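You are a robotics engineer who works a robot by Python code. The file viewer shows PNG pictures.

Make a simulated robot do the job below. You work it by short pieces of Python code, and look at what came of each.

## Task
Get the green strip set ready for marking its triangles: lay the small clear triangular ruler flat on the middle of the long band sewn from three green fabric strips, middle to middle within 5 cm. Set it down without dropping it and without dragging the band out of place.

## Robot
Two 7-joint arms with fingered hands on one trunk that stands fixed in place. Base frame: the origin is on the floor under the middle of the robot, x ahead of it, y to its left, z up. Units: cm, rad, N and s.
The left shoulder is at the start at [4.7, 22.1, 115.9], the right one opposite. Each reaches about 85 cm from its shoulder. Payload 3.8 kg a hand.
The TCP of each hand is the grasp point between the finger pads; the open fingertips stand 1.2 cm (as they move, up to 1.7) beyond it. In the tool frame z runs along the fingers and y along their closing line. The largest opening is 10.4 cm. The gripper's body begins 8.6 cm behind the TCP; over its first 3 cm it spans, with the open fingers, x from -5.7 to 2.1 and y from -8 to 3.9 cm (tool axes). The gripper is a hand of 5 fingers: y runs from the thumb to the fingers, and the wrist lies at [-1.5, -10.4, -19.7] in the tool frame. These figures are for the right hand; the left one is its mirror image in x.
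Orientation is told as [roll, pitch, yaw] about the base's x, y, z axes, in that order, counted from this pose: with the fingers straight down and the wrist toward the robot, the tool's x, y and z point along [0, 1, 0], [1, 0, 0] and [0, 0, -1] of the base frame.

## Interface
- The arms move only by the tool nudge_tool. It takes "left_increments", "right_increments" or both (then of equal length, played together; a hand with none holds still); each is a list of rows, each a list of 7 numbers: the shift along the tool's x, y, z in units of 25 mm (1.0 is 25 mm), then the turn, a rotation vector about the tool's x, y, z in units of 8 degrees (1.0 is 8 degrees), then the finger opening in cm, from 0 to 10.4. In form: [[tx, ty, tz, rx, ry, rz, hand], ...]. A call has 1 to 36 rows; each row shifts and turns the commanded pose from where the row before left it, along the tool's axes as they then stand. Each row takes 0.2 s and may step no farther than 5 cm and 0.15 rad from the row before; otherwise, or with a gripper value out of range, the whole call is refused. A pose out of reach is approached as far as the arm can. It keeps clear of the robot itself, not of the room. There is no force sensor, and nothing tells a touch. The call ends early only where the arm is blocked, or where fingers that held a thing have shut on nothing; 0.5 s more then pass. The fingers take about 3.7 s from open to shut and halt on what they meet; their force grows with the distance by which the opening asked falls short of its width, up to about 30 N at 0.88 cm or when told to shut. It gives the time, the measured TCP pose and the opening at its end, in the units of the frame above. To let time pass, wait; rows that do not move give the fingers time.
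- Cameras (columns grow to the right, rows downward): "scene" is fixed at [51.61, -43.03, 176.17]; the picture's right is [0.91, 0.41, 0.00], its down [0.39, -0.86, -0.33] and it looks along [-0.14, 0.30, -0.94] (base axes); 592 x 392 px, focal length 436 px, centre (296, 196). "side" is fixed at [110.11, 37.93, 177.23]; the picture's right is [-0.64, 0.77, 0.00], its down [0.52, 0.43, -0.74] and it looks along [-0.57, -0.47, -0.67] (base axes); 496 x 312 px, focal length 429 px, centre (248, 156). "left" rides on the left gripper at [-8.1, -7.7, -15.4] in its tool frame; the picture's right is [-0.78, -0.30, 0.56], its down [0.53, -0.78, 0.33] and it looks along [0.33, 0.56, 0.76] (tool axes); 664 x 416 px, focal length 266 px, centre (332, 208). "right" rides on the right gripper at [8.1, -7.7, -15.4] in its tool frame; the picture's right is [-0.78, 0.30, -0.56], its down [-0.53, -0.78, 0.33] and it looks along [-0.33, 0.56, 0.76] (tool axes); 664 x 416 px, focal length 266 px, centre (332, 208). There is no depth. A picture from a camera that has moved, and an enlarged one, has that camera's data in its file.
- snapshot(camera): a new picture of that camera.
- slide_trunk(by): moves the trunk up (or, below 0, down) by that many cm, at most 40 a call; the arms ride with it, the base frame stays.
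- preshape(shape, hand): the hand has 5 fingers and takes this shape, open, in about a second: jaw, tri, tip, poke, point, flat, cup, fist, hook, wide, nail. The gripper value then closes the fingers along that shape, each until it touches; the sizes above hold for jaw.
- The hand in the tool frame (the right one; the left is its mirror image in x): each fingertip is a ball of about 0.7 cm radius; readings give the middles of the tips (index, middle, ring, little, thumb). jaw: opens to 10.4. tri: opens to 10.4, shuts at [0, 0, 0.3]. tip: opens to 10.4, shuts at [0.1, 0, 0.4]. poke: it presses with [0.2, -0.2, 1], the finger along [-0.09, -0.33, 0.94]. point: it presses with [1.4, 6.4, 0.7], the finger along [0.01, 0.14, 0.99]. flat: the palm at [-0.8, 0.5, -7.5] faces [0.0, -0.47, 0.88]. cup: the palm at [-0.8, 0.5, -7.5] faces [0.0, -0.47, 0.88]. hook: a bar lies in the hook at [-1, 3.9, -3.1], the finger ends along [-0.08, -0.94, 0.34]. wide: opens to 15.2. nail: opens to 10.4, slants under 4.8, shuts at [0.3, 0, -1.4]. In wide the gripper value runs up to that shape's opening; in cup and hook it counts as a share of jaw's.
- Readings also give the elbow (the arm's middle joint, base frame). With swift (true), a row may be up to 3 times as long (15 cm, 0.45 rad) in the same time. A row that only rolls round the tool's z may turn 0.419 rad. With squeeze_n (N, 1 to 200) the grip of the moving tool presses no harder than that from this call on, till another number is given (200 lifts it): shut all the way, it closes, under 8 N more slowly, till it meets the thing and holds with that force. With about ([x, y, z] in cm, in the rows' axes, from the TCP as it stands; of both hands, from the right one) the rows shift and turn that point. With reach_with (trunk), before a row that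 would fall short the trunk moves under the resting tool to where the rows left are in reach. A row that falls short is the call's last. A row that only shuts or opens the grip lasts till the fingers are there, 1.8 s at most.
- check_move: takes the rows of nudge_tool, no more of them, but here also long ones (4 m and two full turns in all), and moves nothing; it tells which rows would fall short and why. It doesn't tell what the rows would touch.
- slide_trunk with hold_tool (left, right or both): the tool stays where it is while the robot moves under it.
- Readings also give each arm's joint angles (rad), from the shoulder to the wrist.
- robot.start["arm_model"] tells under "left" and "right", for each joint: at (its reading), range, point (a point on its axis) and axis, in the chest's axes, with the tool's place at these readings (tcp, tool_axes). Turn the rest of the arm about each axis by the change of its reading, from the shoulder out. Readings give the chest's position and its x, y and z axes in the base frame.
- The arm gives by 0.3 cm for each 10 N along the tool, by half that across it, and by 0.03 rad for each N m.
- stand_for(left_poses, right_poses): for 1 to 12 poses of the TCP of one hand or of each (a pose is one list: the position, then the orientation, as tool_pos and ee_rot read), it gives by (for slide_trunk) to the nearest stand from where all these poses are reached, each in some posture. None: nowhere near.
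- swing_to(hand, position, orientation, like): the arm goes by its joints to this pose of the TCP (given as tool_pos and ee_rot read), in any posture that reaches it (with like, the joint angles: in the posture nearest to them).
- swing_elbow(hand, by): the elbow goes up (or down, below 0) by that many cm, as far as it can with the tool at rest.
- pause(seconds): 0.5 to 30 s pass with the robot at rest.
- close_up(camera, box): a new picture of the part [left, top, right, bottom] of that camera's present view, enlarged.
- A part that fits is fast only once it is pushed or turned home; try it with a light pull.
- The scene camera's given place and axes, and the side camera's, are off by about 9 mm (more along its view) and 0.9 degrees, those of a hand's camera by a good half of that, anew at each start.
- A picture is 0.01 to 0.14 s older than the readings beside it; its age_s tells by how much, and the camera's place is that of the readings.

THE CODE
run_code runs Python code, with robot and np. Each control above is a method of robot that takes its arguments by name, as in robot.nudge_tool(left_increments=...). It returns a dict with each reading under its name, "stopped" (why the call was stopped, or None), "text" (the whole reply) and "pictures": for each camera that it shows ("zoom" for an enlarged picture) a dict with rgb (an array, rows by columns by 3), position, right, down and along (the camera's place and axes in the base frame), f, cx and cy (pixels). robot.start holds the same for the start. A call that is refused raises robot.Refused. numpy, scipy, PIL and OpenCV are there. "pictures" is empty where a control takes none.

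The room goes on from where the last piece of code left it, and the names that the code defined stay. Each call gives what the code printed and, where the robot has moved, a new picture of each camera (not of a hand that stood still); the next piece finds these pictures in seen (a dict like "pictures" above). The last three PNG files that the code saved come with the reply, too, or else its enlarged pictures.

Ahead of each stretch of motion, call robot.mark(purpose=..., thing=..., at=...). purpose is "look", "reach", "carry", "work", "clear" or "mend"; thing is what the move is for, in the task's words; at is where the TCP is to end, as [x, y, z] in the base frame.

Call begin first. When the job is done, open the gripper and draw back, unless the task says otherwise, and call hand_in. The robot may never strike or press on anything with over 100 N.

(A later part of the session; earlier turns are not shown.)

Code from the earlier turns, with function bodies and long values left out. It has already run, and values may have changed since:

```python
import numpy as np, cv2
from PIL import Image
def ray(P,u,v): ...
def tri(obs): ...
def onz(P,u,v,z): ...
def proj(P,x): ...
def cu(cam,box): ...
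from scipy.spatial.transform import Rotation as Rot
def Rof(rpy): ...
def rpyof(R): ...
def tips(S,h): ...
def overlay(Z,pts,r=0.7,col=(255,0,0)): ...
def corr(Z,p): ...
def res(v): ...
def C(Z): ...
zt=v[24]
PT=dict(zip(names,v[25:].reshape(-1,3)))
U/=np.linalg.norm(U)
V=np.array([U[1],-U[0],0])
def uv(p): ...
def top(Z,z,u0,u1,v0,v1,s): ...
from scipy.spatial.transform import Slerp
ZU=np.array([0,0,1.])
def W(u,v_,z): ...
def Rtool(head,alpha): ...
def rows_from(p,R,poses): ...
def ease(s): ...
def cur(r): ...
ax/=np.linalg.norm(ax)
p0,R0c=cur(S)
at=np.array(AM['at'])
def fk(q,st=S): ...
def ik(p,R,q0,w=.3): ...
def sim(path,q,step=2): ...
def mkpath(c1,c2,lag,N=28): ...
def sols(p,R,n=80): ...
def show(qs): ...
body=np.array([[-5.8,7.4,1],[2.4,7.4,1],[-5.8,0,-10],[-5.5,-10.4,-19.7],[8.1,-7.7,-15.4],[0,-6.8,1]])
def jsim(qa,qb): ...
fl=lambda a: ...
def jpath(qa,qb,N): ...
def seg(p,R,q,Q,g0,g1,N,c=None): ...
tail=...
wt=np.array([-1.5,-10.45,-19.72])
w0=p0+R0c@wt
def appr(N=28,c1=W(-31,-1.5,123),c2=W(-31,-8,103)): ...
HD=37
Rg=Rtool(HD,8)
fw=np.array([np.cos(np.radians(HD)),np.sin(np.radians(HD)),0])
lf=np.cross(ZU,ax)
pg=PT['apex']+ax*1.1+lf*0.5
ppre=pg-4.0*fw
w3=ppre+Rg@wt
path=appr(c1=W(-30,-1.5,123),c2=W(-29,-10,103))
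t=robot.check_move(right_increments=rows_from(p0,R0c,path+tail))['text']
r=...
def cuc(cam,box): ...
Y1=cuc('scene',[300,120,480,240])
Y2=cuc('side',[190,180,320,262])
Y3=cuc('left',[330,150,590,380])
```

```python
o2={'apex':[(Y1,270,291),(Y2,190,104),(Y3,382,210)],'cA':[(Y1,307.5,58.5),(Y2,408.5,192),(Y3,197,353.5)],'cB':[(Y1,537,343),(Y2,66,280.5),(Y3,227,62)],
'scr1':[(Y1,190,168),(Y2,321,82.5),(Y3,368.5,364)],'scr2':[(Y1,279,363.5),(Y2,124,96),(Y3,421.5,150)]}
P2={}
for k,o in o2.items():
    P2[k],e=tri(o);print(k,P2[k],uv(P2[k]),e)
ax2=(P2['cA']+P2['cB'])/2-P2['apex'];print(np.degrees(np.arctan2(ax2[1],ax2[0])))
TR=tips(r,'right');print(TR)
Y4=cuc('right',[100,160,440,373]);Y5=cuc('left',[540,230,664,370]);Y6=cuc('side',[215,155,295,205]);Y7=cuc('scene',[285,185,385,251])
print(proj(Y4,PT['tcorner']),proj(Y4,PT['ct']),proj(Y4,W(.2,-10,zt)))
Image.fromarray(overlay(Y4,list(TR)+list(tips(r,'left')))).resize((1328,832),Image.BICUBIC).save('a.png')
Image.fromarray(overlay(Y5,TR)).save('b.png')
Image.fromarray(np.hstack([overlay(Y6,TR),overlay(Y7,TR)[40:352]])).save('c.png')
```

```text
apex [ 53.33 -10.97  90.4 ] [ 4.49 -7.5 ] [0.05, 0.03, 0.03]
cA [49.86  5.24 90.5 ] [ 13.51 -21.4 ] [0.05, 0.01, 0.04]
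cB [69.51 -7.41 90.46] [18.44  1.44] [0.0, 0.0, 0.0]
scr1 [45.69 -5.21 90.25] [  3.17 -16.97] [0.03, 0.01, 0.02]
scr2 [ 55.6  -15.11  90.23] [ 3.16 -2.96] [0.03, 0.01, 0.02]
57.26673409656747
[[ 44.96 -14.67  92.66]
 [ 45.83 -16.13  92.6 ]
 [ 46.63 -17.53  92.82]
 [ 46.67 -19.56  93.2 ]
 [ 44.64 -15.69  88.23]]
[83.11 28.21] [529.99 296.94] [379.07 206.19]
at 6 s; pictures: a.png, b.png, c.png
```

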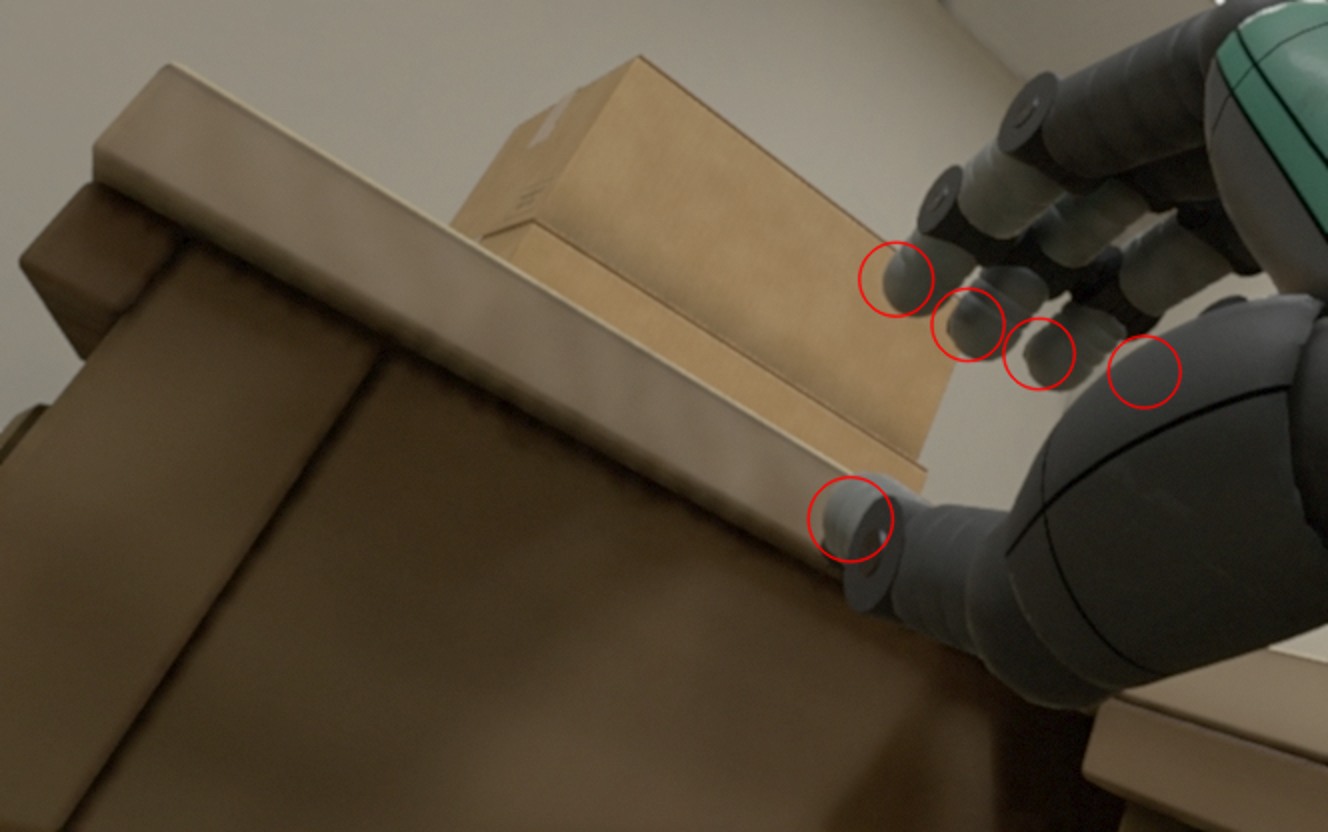

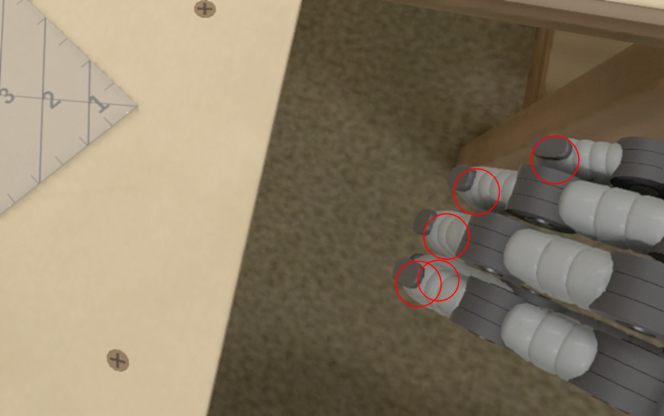

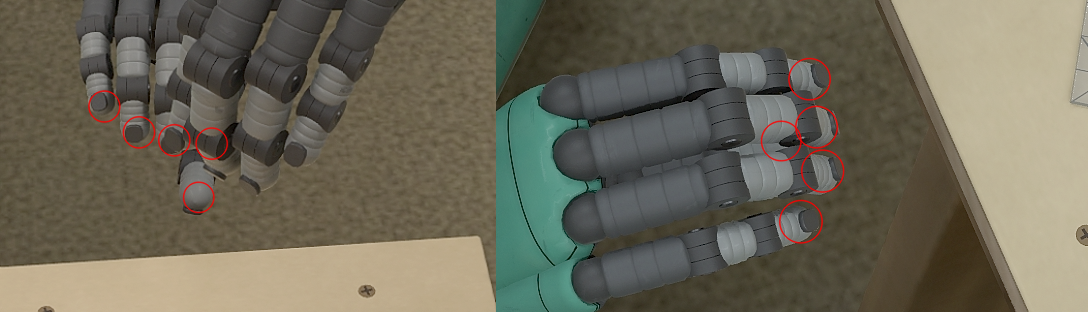

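```python
TL=tips(r,'left')
Y8=cuc('right',[265,50,375,160]);Y9=cuc('scene',[425,100,500,150]);Y10=cuc('scene',[360,85,435,135]);Y11=cuc('left',[310,300,420,385]);Y12=cuc('left',[250,160,350,230])
def br(Z,g=.55): return np.clip((Z['rgb']/255.)**g*255,0,255).astype(np.uint8)
Image.fromarray(br(Y8)).resize((1328,832),Image.BICUBIC).save('a.png')
Image.fromarray(np.hstack([overlay(Y9,TL),overlay(Y10,TL)])).save('b.png')
Image.fromarray(np.hstack([overlay(Y11,TL),overlay(Y12,TL)])).save('c.png')
```

```text
at 6 s; pictures: a.png, b.png, c.png
```

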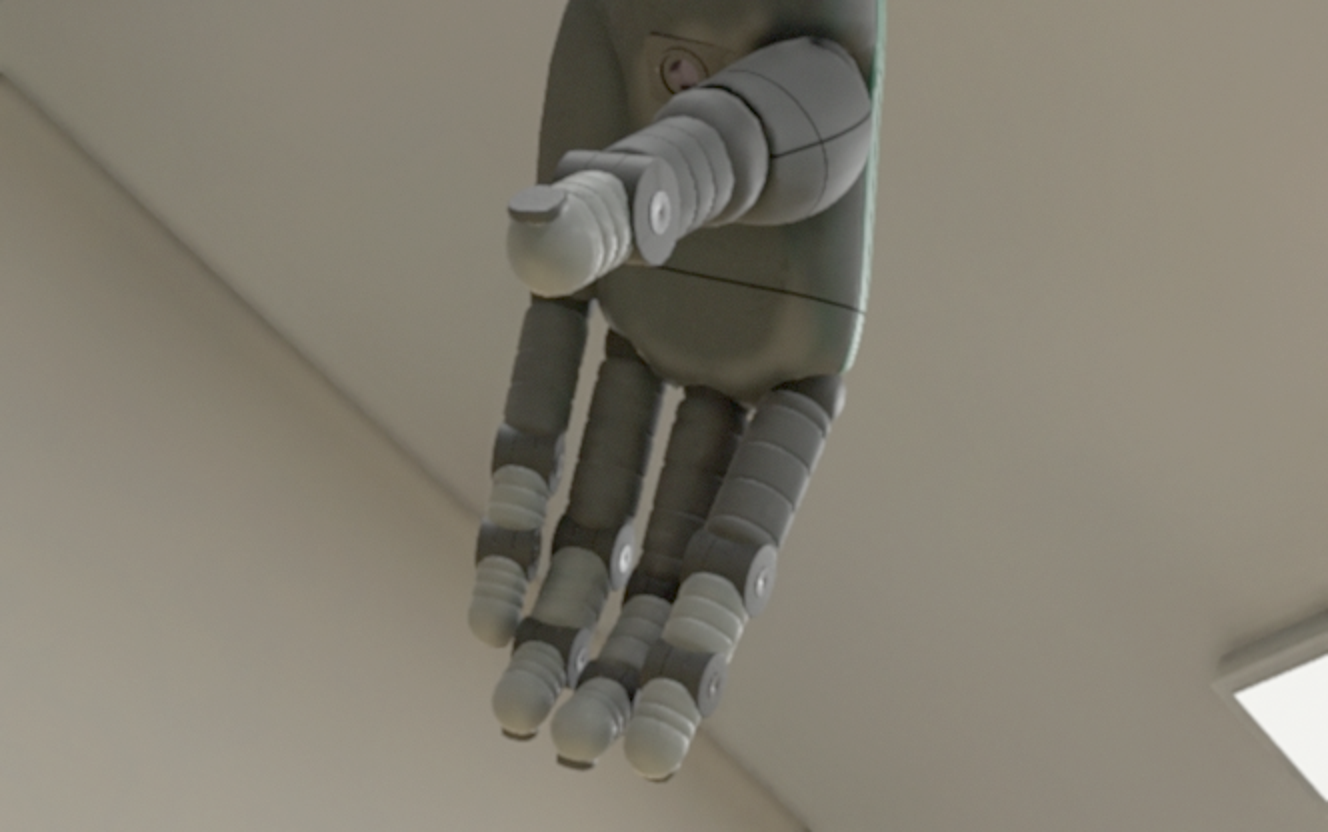

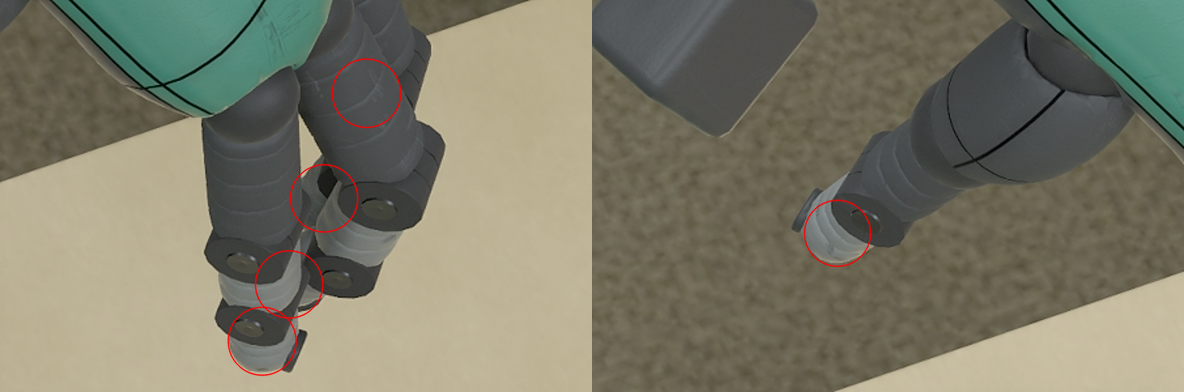

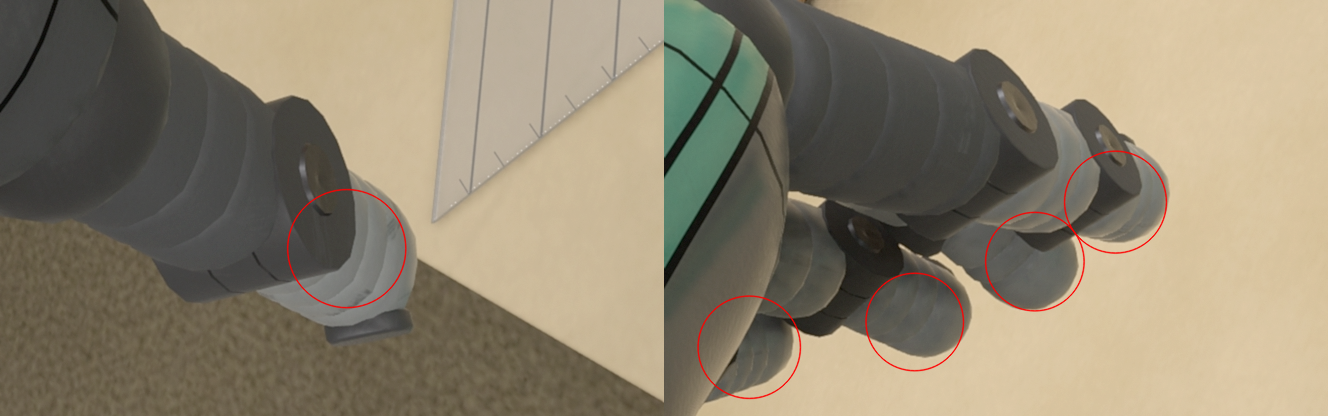

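```python
zt=90.03;zr=zt+.3
ax2[2]=0;ax2/=np.linalg.norm(ax2)
press=P2['apex']+7.0*ax2;press[2]=zr
RL=Rof([0,0,0])
pL=np.array(r['left_tool_pos']);RLc=Rof(r['left_ee_rot'])
apexT=W(-3.1,-9.7,zr);axT=U.copy();pressT=apexT+7.0*axT
RL2=Rof([0,0,np.radians(-12)])
tp=np.array([.8,10.6,-1.2])
test=[(press-RL@tp,RL,10.4),(pressT-RL2@tp,RL2,10.4),(pressT-RL2@tp+[6,6,18],RL2,10.4)]
t=robot.check_move(left_increments=rows_from(pL,RLc,test))['text'];print(t)
if t.startswith('every row'):
    robot.mark(purpose='mend',thing='small clear triangular ruler',at=fl(test[0][0]))
    r=robot.preshape(shape='flat',hand='left');print(r['text'])
```

```text
every row is in reach
left fingertips at the last pose, as now bent (base frame): [[52.3, -4.2, 106.8], [52.7, -2.6, 106.7], [53.2, -0.9, 107.1], [53.2, 0.6, 109.0], [41.0, -1.2, 106.9]]
clock: 6.9
left_tool_pos: [54.02, -3.01, 112.07]
left_ee_rot: [-0.001, -0.002, 0.0]
left_finger_gap: 9.62
left_shape: flat
left_fingertips: [[-1.08, 9.31, -2.06], [1.0, 10.13, -1.39], [3.23, 9.14, -1.77], [5.42, 7.27, -3.25], [-4.71, 5.3, -4.51]]
left_joint angles: [1.962, 0.314, -1.424, 1.567, 1.208, -1.59, 1.222]
left_elbow: [32.34, 28.55, 123.57]
right_tool_pos: [44.69, -15.69, 90.56]
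right_ee_rot: [-0.004, -1.426, 0.651]
right_finger_gap: 3.06
right_shape: jaw
right_fingertips: [[0.62, 2.2, 0.49], [-1.07, 2.12, 0.32], [-2.67, 2.3, 0.08], [-4.31, 2.51, -1.15], [0.0, -2.31, 0.27]]
right_joint angles: [1.302, 1.119, -2.211, 1.88, -1.812, -1.4, 2.822]
right_elbow: [17.65, -47.1, 108.24]
trunk travel left (down, up): [-23.6, 22.0]
chest position: [0.76, -0.08, 116.39]
chest axes: [[0.9917, 0.0, -0.1284], [0.0, 1.0, 0.0001], [0.1284, -0.0001, 0.9917]]
at 7 s; pictures: scene, left, side
```

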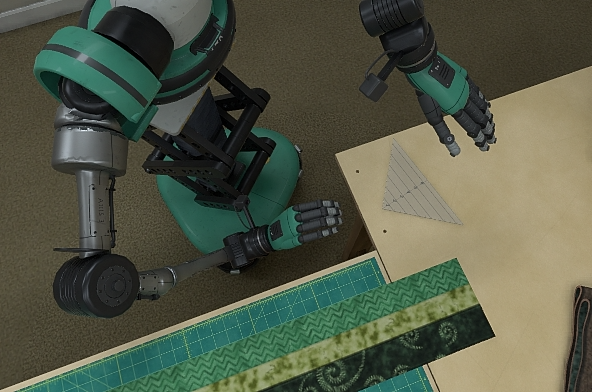

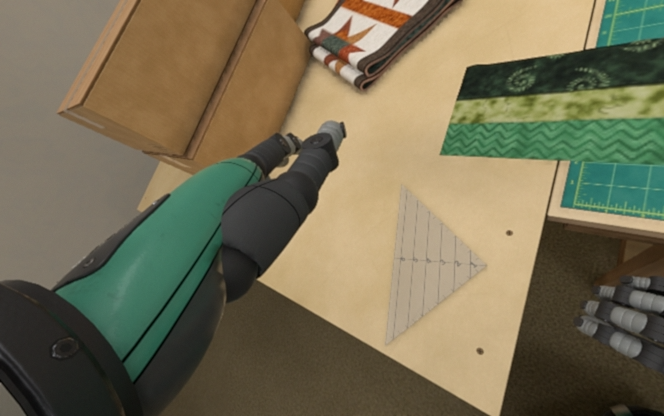

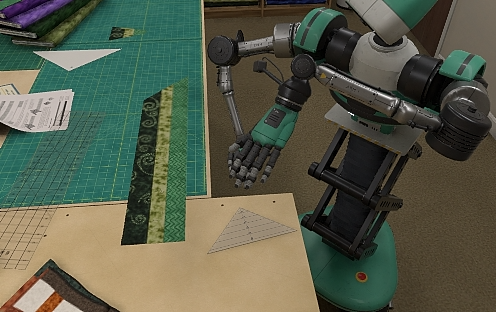

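```python
def curL(r): return np.array(r['left_tool_pos']),Rof(r['left_ee_rot'])
pL,RLc=curL(r)
press=P2['apex']+7.3*ax2;press[2]=zr;pressT=apexT+7.3*axT
RL=Rof([0,0,np.radians(-38)]);RL2=Rof([0,0,np.radians(-50)])
tp=np.array([1.0,10.3,-0.7])
hov=press-RL@tp+[0,0,1.8]
path=seg(pL,RLc,hov,RL,10.4,10.4,14,c=hov+[0,0,10])
t=robot.check_move(left_increments=rows_from(pL,RLc,path+[(press-RL@tp-[0,0,1],RL,10.4),(pressT-RL2@tp-[0,0,1],RL2,10.4),(pressT-RL2@tp+[0,6,18],RL2,10.4)]))['text'];print(t)
if t.startswith('every row'):
    robot.mark(purpose='mend',thing='small clear triangular ruler',at=fl(press-RL@tp))
    r=robot.nudge_tool(left_increments=rows_from(pL,RLc,path));print(r['text'],hov)
    print(tips(r,'left'),press)
    Y1=cuc('scene',[300,120,480,240]);Y2=cuc('side',[190,160,350,262])
```

```text
every row is in reach
left fingertips at the last pose, as now bent (base frame): [[49.2, -4.2, 109.7], [51.4, -3.4, 109.0], [52.5, -1.3, 109.4], [52.9, 1.6, 110.8], [43.9, -3.4, 112.1]]
clock: 10.1
left_tool_pos: [48.4, 0.84, 91.27]
left_ee_rot: [0.001, 0.006, -0.658]
left_finger_gap: 9.62
left_shape: flat
left_fingertips: [[-1.19, 9.55, -2.49], [1.17, 10.59, -1.83], [3.26, 9.8, -2.47], [5.55, 7.36, -3.34], [-3.98, 5.69, -4.62]]
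left_joint angles: [1.597, 0.705, -1.595, 1.976, 1.04, -1.014, 0.747]
left_elbow: [28.91, 38.73, 113.3]
right_tool_pos: [44.7, -15.69, 90.56]
right_ee_rot: [-0.004, -1.426, 0.651]
right_finger_gap: 3.06
right_shape: jaw
right_fingertips: [[0.62, 2.2, 0.49], [-1.07, 2.12, 0.32], [-2.67, 2.3, 0.08], [-4.31, 2.51, -1.15], [0.0, -2.31, 0.27]]
right_joint angles: [1.306, 1.122, -2.211, 1.883, -1.812, -1.398, 2.822]
right_elbow: [17.87, -47.51, 108.24]
left joints allow a turn about the tool's z of: [3.316, -2.443]
trunk travel left (down, up): [-23.6, 22.0]
chest position: [0.89, -0.03, 116.26]
chest axes: [[0.9916, 0.0, -0.1294], [0.0, 1.0, 0.0001], [0.1294, -0.0001, 0.9916]] [48.54  0.73 91.43]
[[55.24 -5.95 93.7 ]
 [57.5  -4.72 93.04]
 [58.16 -2.58 93.68]
 [57.63  0.72 94.57]
 [50.49 -5.81 95.85]] [57.27 -4.83 90.33]
at 10 s; pictures: scene, left, side, 056_zoom.png, 057_zoom.png
```

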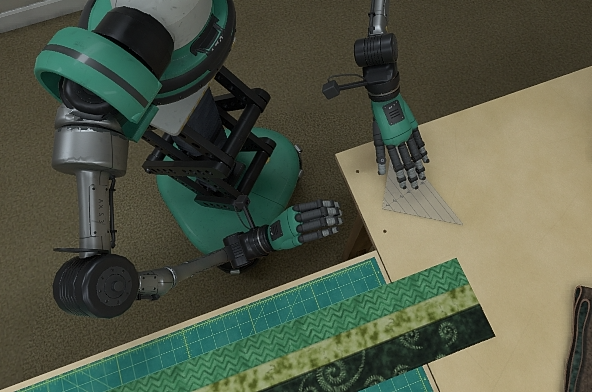

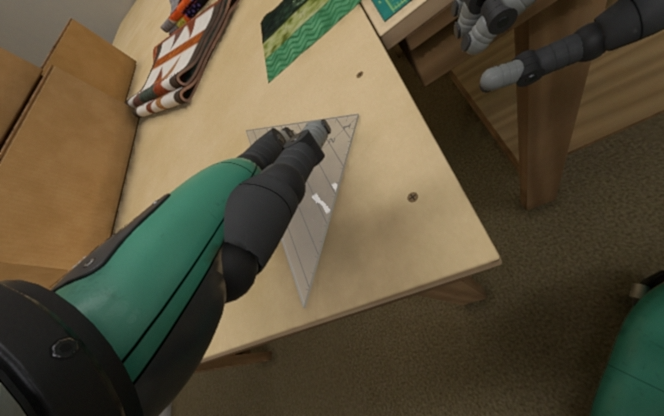

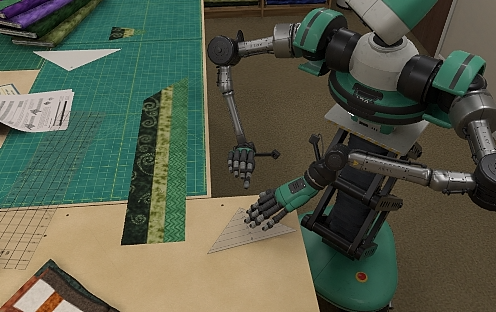

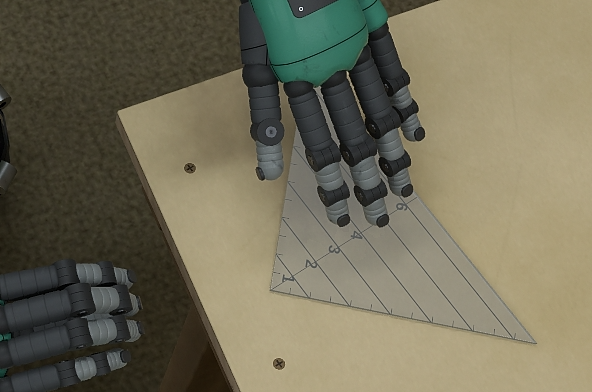

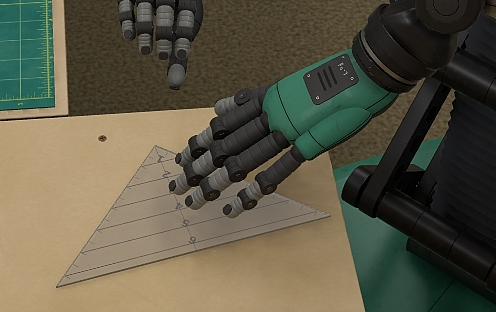

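```python
rH=r;YL=cuc('left',[440,0,664,140])
pL,RLc=curL(r)
path=seg(pL,RLc,pL+[0,0,-2.4],RLc,10.4,10.4,5)
r=robot.nudge_tool(left_increments=rows_from(pL,RLc,path))
def brief(r,h): print(r['stopped'],*[(k[len(h)+1:],r[k]) for k in (h+'_tool_pos',h+'_ee_rot',h+'_finger_gap',h+'_fingertips',h+'_joint angles',h+'_elbow')],sep='\n')
brief(r,'left');print(tips(r,'left'))
Y2=cuc('side',[200,170,320,246])
```

```text
None
('tool_pos', [48.49, 0.79, 88.99])
('ee_rot', [0.003, 0.003, -0.667])
('finger_gap', 9.62)
('fingertips', [[-1.19, 9.55, -2.49], [1.11, 10.6, -1.94], [3.26, 9.8, -2.47], [5.55, 7.36, -3.34], [-3.98, 5.69, -4.62]])
('joint angles', [1.552, 0.698, -1.614, 1.957, 0.988, -0.977, 0.75])
('elbow', [28.7, 38.84, 112.16])
[[55.26 -6.06 91.45]
 [57.51 -4.9  90.9 ]
 [58.21 -2.72 91.44]
 [57.71  0.58 92.32]
 [50.5  -5.88 93.58]]
at 11 s; pictures: scene, left, side, 059_zoom.png, 061_zoom.png
```

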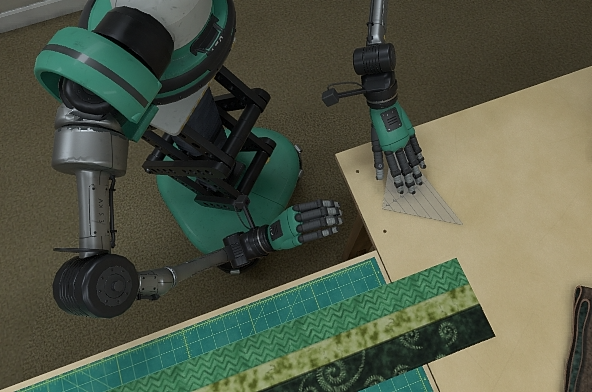

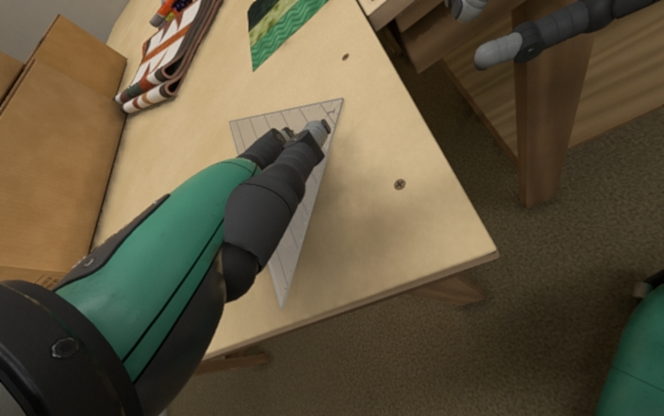

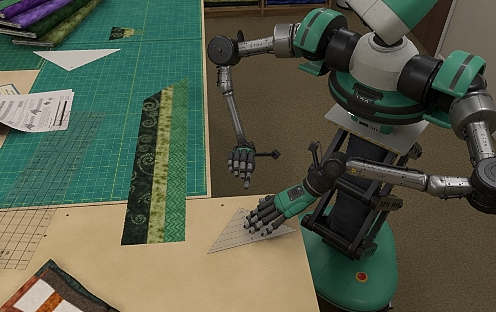

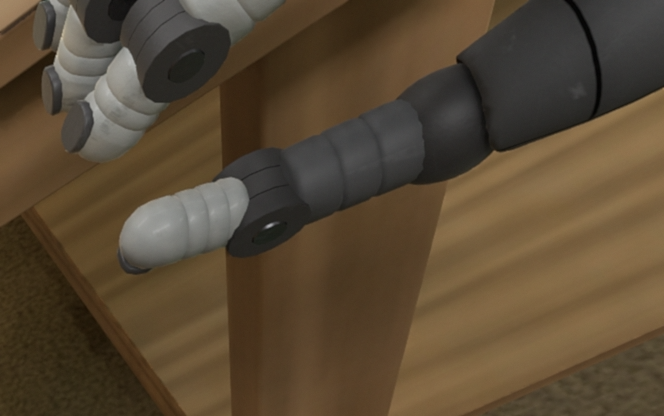

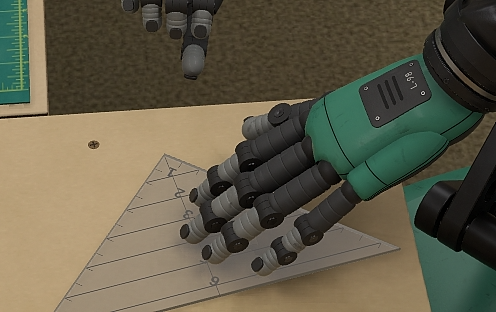

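```python
pL,RLc=curL(r);tm=tips(r,'left')[1];tl=RLc.T@(tm-pL)
tT=W(-3.15+7.37,-9.7+.23,tm[2]-.15)
path=[];N=14
for i in range(1,N+1):
    s=ease(i/N);Q=Rot.from_euler('z',np.radians(-12)*s).as_matrix()@RLc
    x=tm+(tT-tm)*s;x[2]=tT[2]
    path.append((x-Q@tl,Q,10.4))
robot.mark(purpose='mend',thing='small clear triangular ruler',at=fl(path[-1][0]))
r=robot.nudge_tool(left_increments=rows_from(pL,RLc,path))
brief(r,'left');print(tips(r,'left'),tT)
Y1=cuc('scene',[290,130,470,250]);Y2=cuc('side',[190,150,330,240])
```

```text
None
('tool_pos', [44.06, -2.45, 88.83])
('ee_rot', [-0.004, -0.005, -0.87])
('finger_gap', 9.62)
('fingertips', [[-1.19, 9.55, -2.49], [1.06, 10.61, -2.06], [3.26, 9.8, -2.47], [5.33, 7.3, -3.29], [-3.98, 5.69, -4.62]])
('joint angles', [1.548, 0.672, -1.637, 2.026, 1.03, -0.923, 0.634])
('elbow', [28.79, 38.0, 111.9])
[[ 49.31 -10.5   91.37]
 [ 51.71  -9.86  90.94]
 [ 52.87  -7.82  91.34]
 [ 52.84  -4.57  92.14]
 [ 44.69  -9.34  93.49]] [51.74 -9.77 90.75]
at 15 s; pictures: scene, left, side, 064_zoom.png, 065_zoom.png
```

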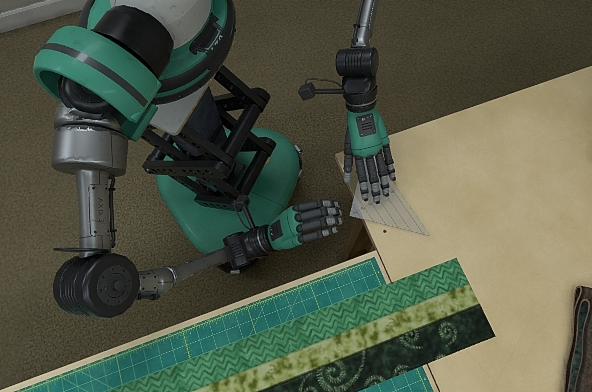

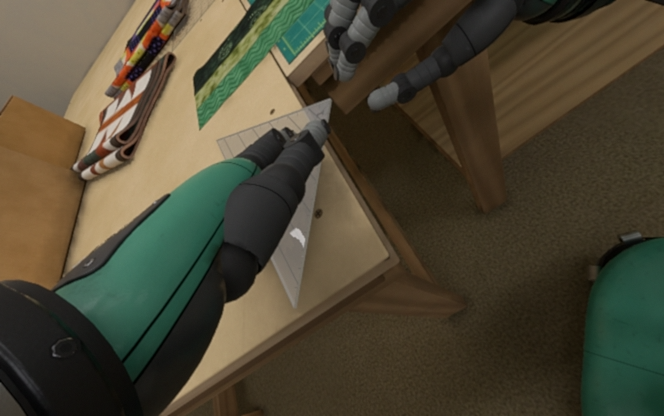

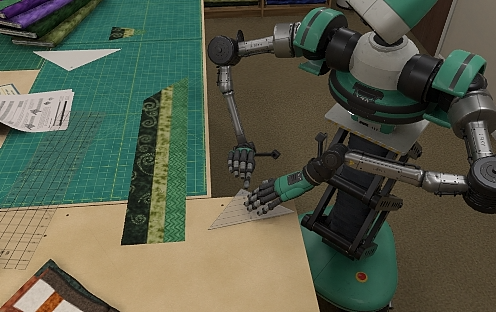

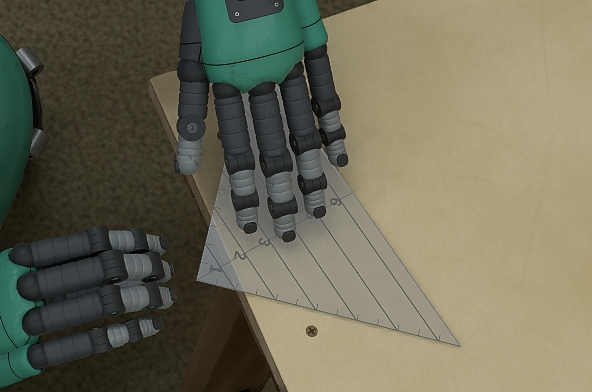

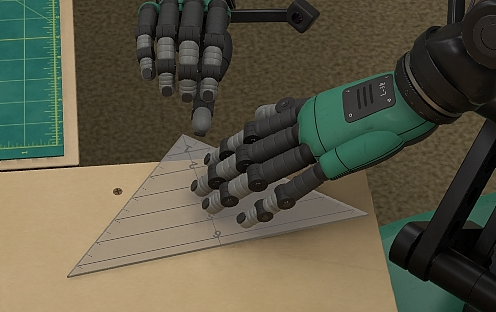

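```python
Y3=cuc('left',[270,30,430,150]);Y4=cuc('right',[250,170,450,330])
o3={'apex':[(Y1,196,281),(Y2,183,134)],'cB':[(Y1,461,346),(Y2,67,276.5)]}
P3={}
for k,o in o3.items():
    P3[k],e=tri(o);print(k,P3[k],uv(P3[k]),e)
P3['cA']=onz(Y2,368.5,215,90.45);print(P3['cA'],uv(P3['cA']))
ax3=(P3['cA']+P3['cB'])/2-P3['apex'];print(np.degrees(np.arctan2(ax3[1],ax3[0])))
TR=tips(r,'right');print([uv(x) for x in TR])
Image.fromarray(np.hstack([overlay(Y3,list(TR)+[P3['apex']],.6),overlay(Y4,list(TR)+[P3['apex']],.6)])).save('a.png')
print(proj(Y3,P3['apex']),proj(Y4,P3['apex']))
```

```text
apex [ 47.84 -15.11  90.37] [-2.31 -8.45] [0.02, 0.02]
cB [ 64.18 -12.31  90.44] [11.21  1.13] [0.01, 0.01]
[45.26  1.25 90.45] [  7.44 -21.84]
54.33123321711224
[array([ -4.06, -10.8 ]), array([-4.48, -9.15]), array([-4.91, -7.6 ]), array([-6.31, -6.14]), array([ -5.01, -10.3 ])]
[272.3  242.11] [268.95 268.26]
at 15 s; pictures: a.png
```

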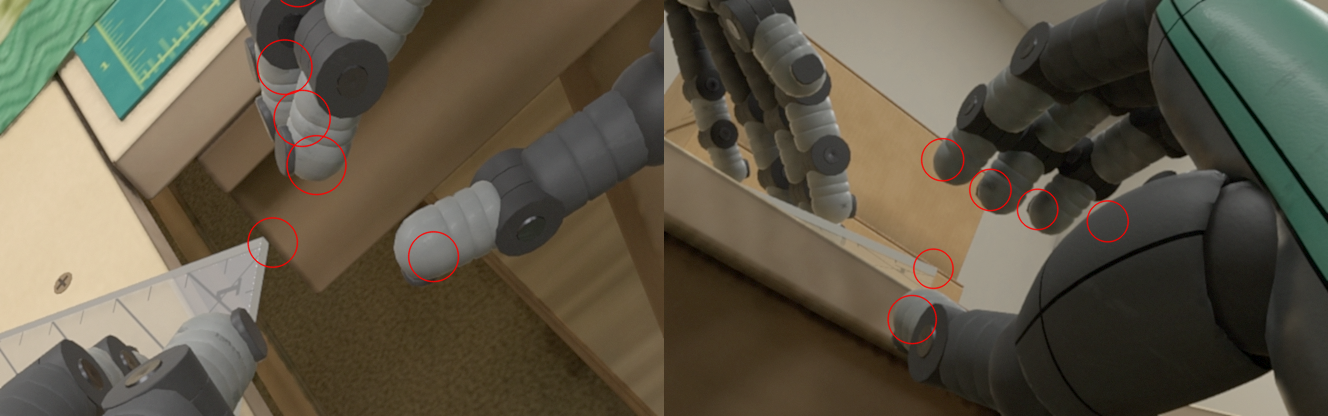

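```python
pL,RLc=curL(r)
a=pL-0.95*U-0.7*V
b=a+np.array([0,0,15])-3*V
path=seg(pL,RLc,a,RLc,10.4,10.4,4)+seg(a,RLc,b,RLc,10.4,10.4,10,c=a+[0,0,9])
t=robot.check_move(left_increments=rows_from(pL,RLc,path))['text'];print(t)
if t.startswith('every row'):
    robot.mark(purpose='mend',thing='small clear triangular ruler',at=fl(b))
    r=robot.nudge_tool(left_increments=rows_from(pL,RLc,path));brief(r,'left');brief(r,'right')
    Y1=cuc('scene',[290,130,470,250]);Y2=cuc('side',[190,150,330,240]);Y3=cuc('left',[260,90,500,330])
```

```text
every row is in reach
left fingertips at the last pose, as now bent (base frame): [[46.0, -8.7, 106.3], [48.5, -8.0, 105.8], [49.5, -6.0, 106.2], [49.6, -2.7, 107.1], [41.4, -7.5, 108.5]]
None
('tool_pos', [40.83, -0.56, 103.63])
('ee_rot', [-0.003, 0.004, -0.873])
('finger_gap', 9.62)
('fingertips', [[-1.19, 9.55, -2.49], [1.01, 10.64, -2.08], [3.26, 9.8, -2.47], [5.5, 7.34, -3.33], [-3.98, 5.69, -4.62]])
('joint angles', [1.798, 0.757, -1.428, 2.166, 1.403, -1.157, 0.604])
('elbow', [27.48, 39.72, 118.77])
None
('tool_pos', [44.69, -15.68, 90.56])
('ee_rot', [-0.002, -1.425, 0.651])
('finger_gap', 3.06)
('fingertips', [[0.62, 2.2, 0.49], [-1.07, 2.12, 0.32], [-2.67, 2.3, 0.08], [-4.31, 2.51, -1.15], [0.0, -2.31, 0.27]])
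('joint angles', [1.3, 1.115, -2.211, 1.876, -1.812, -1.401, 2.824])
('elbow', [17.75, -47.37, 108.73])
at 18 s; pictures: scene, left, side, 071_zoom.png, 072_zoom.png, 073_zoom.png
```

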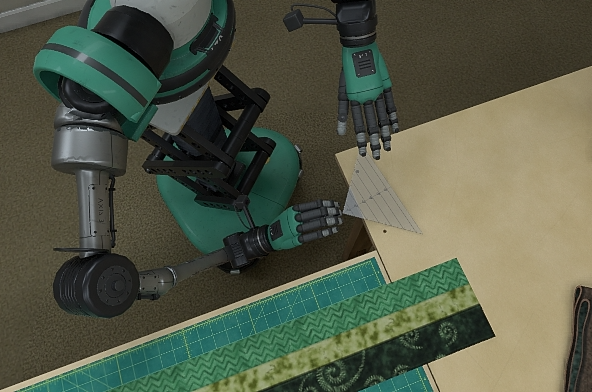

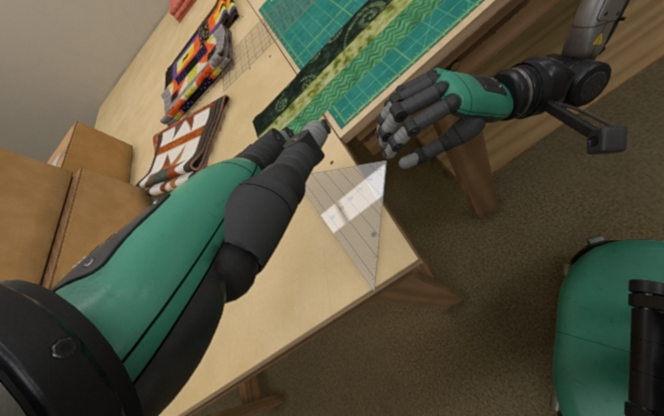

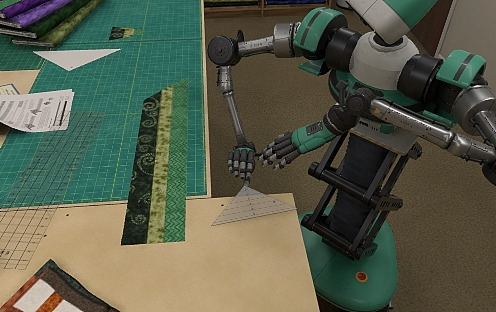

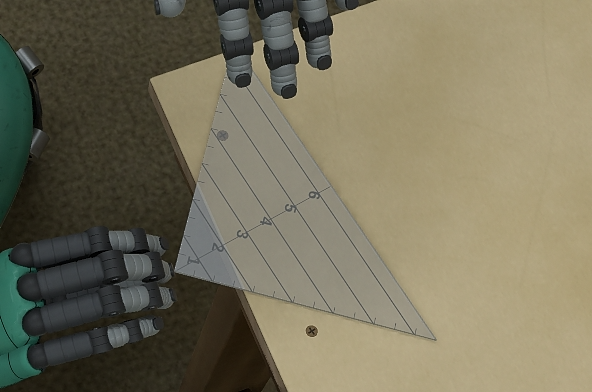

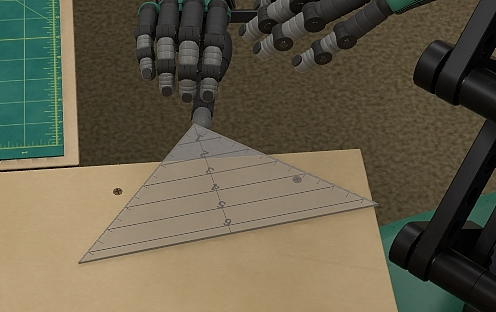

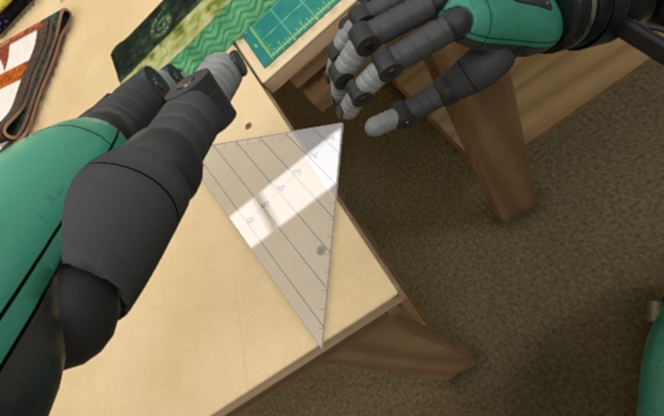

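```python
o3={'apex':[(Y1,174.5,272),(Y2,195,122),(Y3,342.5,122.5)],'cB':[(Y1,437,340),(Y2,78.5,262)],'cA':[(Y2,379.5,204),(Y3,322,349)]}
P3={}
for k,o in o3.items():
    P3[k],e=tri(o);print(k,P3[k],uv(P3[k]),e)
ax3=(P3['cA']+P3['cB'])/2-P3['apex'];ax3[2]=0;print(np.linalg.norm(ax3));ax3/=np.linalg.norm(ax3);print(np.degrees(np.arctan2(ax3[1],ax3[0])))
lf=np.cross(ZU,ax3)
Rg=Rtool(40,7)
pg=P3['apex']+1.35*ax3+0.42*lf;pg[2]=90.35
shut=np.array([[0.6,0.7,0.4],[-1.1,0.7,0.4],[-2.7,0.8,0],[-4.2,1,-1.2],[0,-0.8,0.3]])
for x in pg+shut@Rg.T: d=x-P3['apex'];print('a,b',np.array([d@ax3,d@lf]),'uv',uv(x),round(x[2],2))
print('wrist',uv(pg+Rg@wt))
p,R=cur(r)
path=seg(p,R,pg,Rg,3.0,1.8,7)
tail=[(pg+[0,0,6],Rg,0),(W(-12,-2,98),Rtool(-8,14),0),(W(-22,6.5,97),Rtool(-59,20),0),(W(-22,6.5,92),Rtool(-59,30),0),(W(-22,3,92),Rtool(-59,50),0)]
print(robot.check_move(right_increments=rows_from(p,R,path+tail))['text'])
```

```text
apex [ 46.43 -15.11  90.6 ] [-3.31 -9.46] [0.1, 0.08, 0.08]
cB [ 62.71 -12.56  90.49] [9.99 0.27] [0.02, 0.02]
cA [43.92  1.35 90.58] [  6.56 -22.85] [0.03, 0.03]
11.733951443936302
54.064622872536354
a,b [1.96 0.88] uv [ -1.51 -10.64] 91.0
a,b [ 1.55 -0.76] uv [-1.66 -8.94] 91.0
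a,b [ 0.79 -2.22] uv [-2.19 -7.38] 91.14
a,b [-0.71 -3.39] uv [-3.48 -5.99] 91.49
a,b [1.54 0.37] uv [ -1.85 -10.06] 89.52
wrist [-22.94 -10.42]
every row is in reach
right fingertips at the last pose, as now bent (base frame): [[43.5, -38.6, 93.0], [42.0, -39.5, 93.1], [40.6, -40.2, 93.4], [38.9, -40.5, 94.4], [41.2, -35.9, 90.2]]
at 18 s; pictures: scene, side
```

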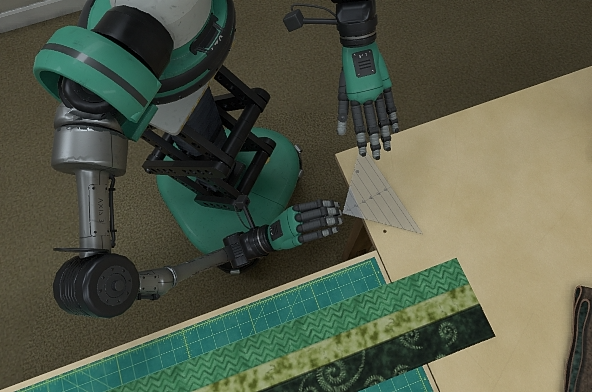

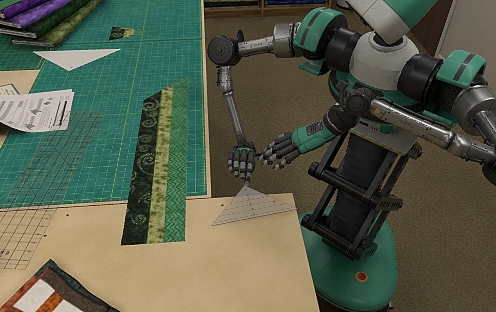

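```python
pg=P3['apex']+1.5*ax3+0.5*lf;pg[2]=90.3
path=seg(p,R,pg,Rg,3.0,1.7,8)
robot.mark(purpose='reach',thing='small clear triangular ruler',at=fl(pg))
r=robot.nudge_tool(right_increments=rows_from(p,R,path));brief(r,'right');print(pg)
for x in tips(r,'right'): d=x-P3['apex'];print('a,b',np.array([d@ax3,d@lf]),'uv',uv(x),round(x[2],2))
Y1=cuc('scene',[300,175,400,241]);Y3=cuc('left',[335,110,455,185]);Y4=cuc('right',[260,200,420,320])
```

```text
None
('tool_pos', [46.97, -13.7, 90.21])
('ee_rot', [-0.05, -1.452, 0.74])
('finger_gap', 1.47)
('fingertips', [[0.62, 1.71, 0.43], [-1.09, 1.58, 0.38], [-2.66, 1.68, 0.01], [-4.33, 1.8, -1.2], [0.07, -1.45, 0.26]])
('joint angles', [1.292, 1.018, -2.173, 1.78, -1.801, -1.403, 2.866])
('elbow', [19.91, -45.77, 107.33])
[ 46.9 -13.6  90.3]
a,b [2.23 0.84] uv [ -1.25 -10.63] 91.85
a,b [ 1.74 -0.8 ] uv [-1.47 -8.94] 91.74
a,b [ 1.   -2.23] uv [-1.98 -7.41] 91.89
a,b [-0.57 -3.55] uv [-3.32 -5.86] 92.17
a,b [1.56 0.42] uv [ -1.84 -10.12] 88.74
at 20 s; pictures: scene, right, side, 078_zoom.png, 079_zoom.png, 080_zoom.png
```

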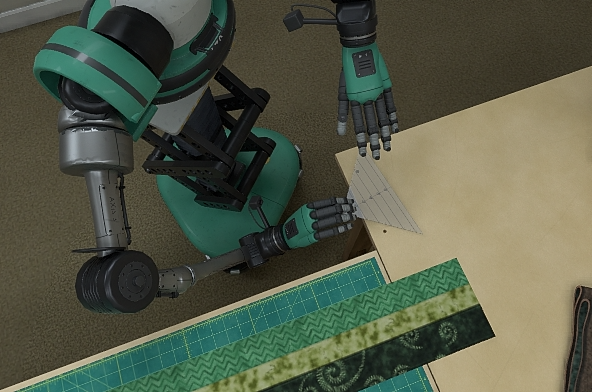

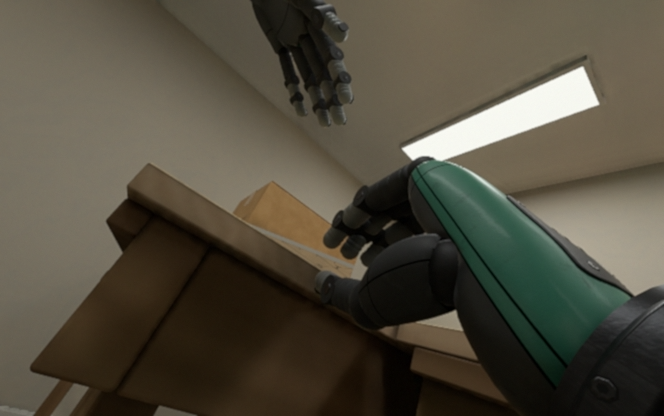

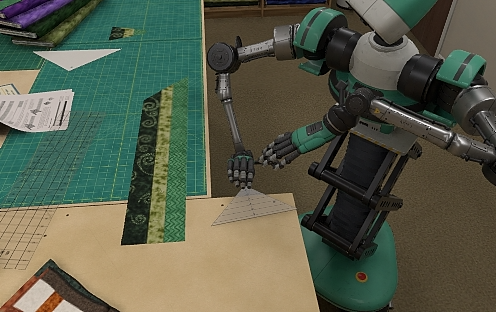

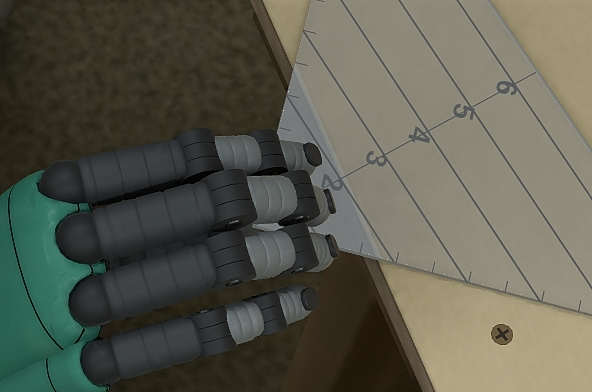

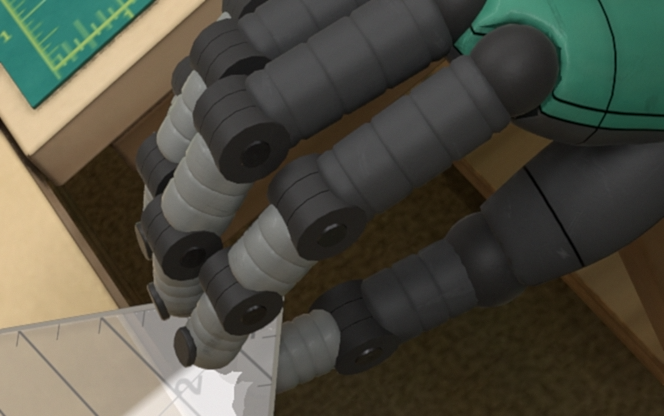

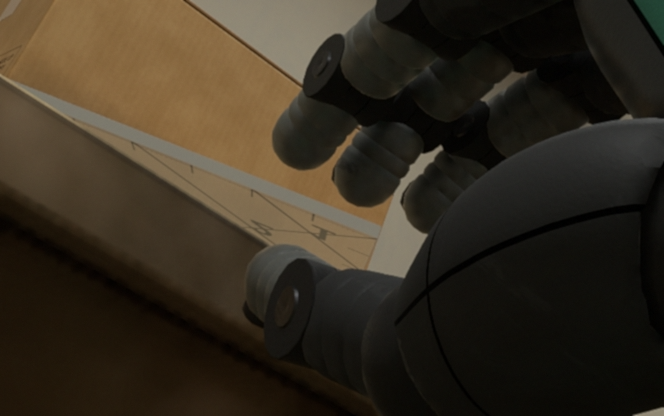

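```python
r=robot.nudge_tool(right_increments=[[0,0,0,0,0,0,0]]*2,squeeze_n=20);brief(r,'right')
for x in tips(r,'right'): d=x-P3['apex'];print('a,b',np.array([d@ax3,d@lf]),'uv',uv(x),round(x[2],2))
Y1=cuc('scene',[290,130,470,250]);Y3=cuc('left',[335,110,455,185]);Y4=cuc('right',[260,200,420,320])
```

```text
None
('tool_pos', [46.97, -13.73, 90.22])
('ee_rot', [-0.043, -1.454, 0.735])
('finger_gap', 0.0)
('fingertips', [[1.05, 0.54, 0.52], [-1.07, 0.64, 0.42], [-2.67, 0.01, -0.04], [-4.11, 0.19, -1.19], [0.13, -0.61, 0.31]])
('joint angles', [1.292, 1.018, -2.173, 1.778, -1.801, -1.405, 2.866])
('elbow', [19.91, -45.77, 107.33])
a,b [2.26 1.24] uv [ -1.28 -11.04] 90.69
a,b [ 1.65 -0.79] uv [-1.56 -8.94] 90.81
a,b [ 0.73 -2.21] uv [-2.24 -7.39] 90.25
a,b [-0.71 -3.32] uv [-3.49 -6.06] 90.57
a,b [1.7  0.43] uv [ -1.71 -10.15] 89.58
at 21 s; pictures: scene, right, side, 083_zoom.png, 084_zoom.png, 085_zoom.png
```

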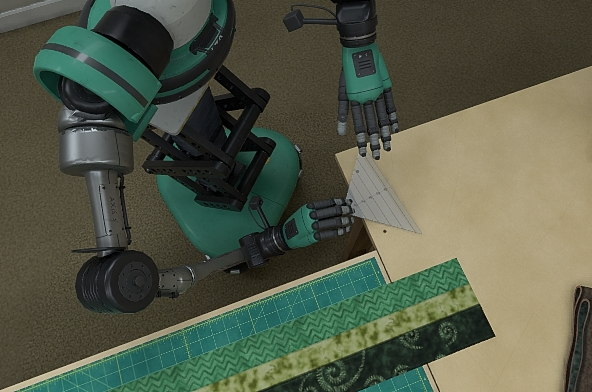

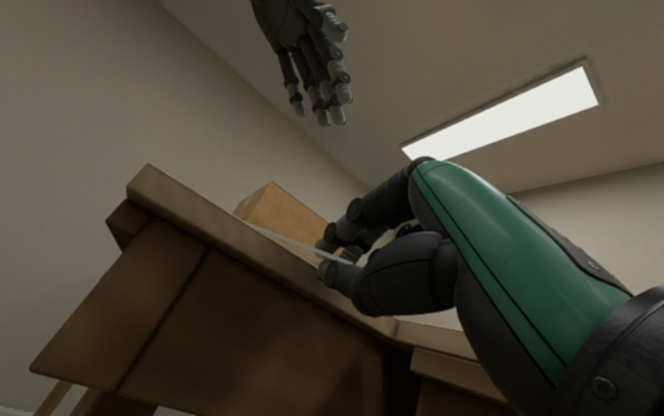

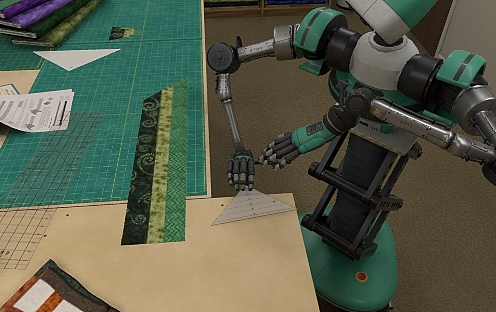

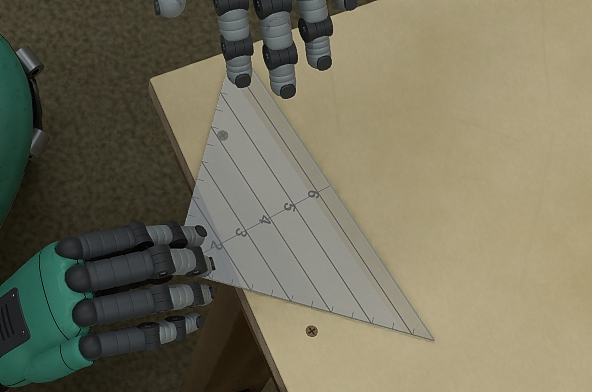

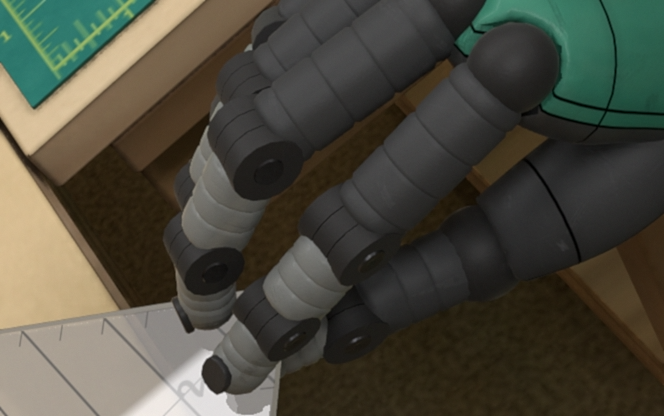

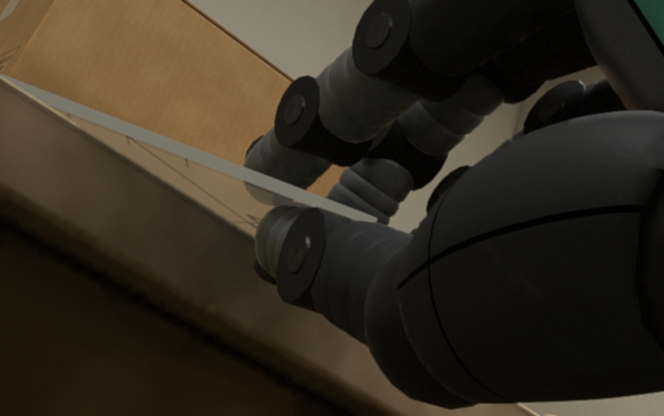

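```python
p,R=cur(r)
path=seg(p,R,p+[0,0,5.5],R,0,0,9)
robot.mark(purpose='carry',thing='small clear triangular ruler',at=fl(W(-22,6.5,92)))
r=robot.nudge_tool(right_increments=rows_from(p,R,path));brief(r,'right')
Y1=cuc('scene',[290,130,470,250]);Y2=cuc('side',[190,150,330,240]);Y3=cuc('left',[260,90,500,330])
```

```text
None
('tool_pos', [47.05, -13.65, 95.7])
('ee_rot', [-0.009, -1.453, 0.704])
('finger_gap', 0.0)
('fingertips', [[0.67, 0.64, 0.49], [-1.07, 0.78, 0.39], [-2.67, 0.01, -0.04], [-4.11, 0.19, -1.19], [-0.02, -0.57, 0.26]])
('joint angles', [1.389, 1.147, -2.142, 1.953, -1.798, -1.276, 2.861])
('elbow', [17.99, -47.95, 110.07])
at 24 s; pictures: scene, right, side, 088_zoom.png, 089_zoom.png, 090_zoom.png
```

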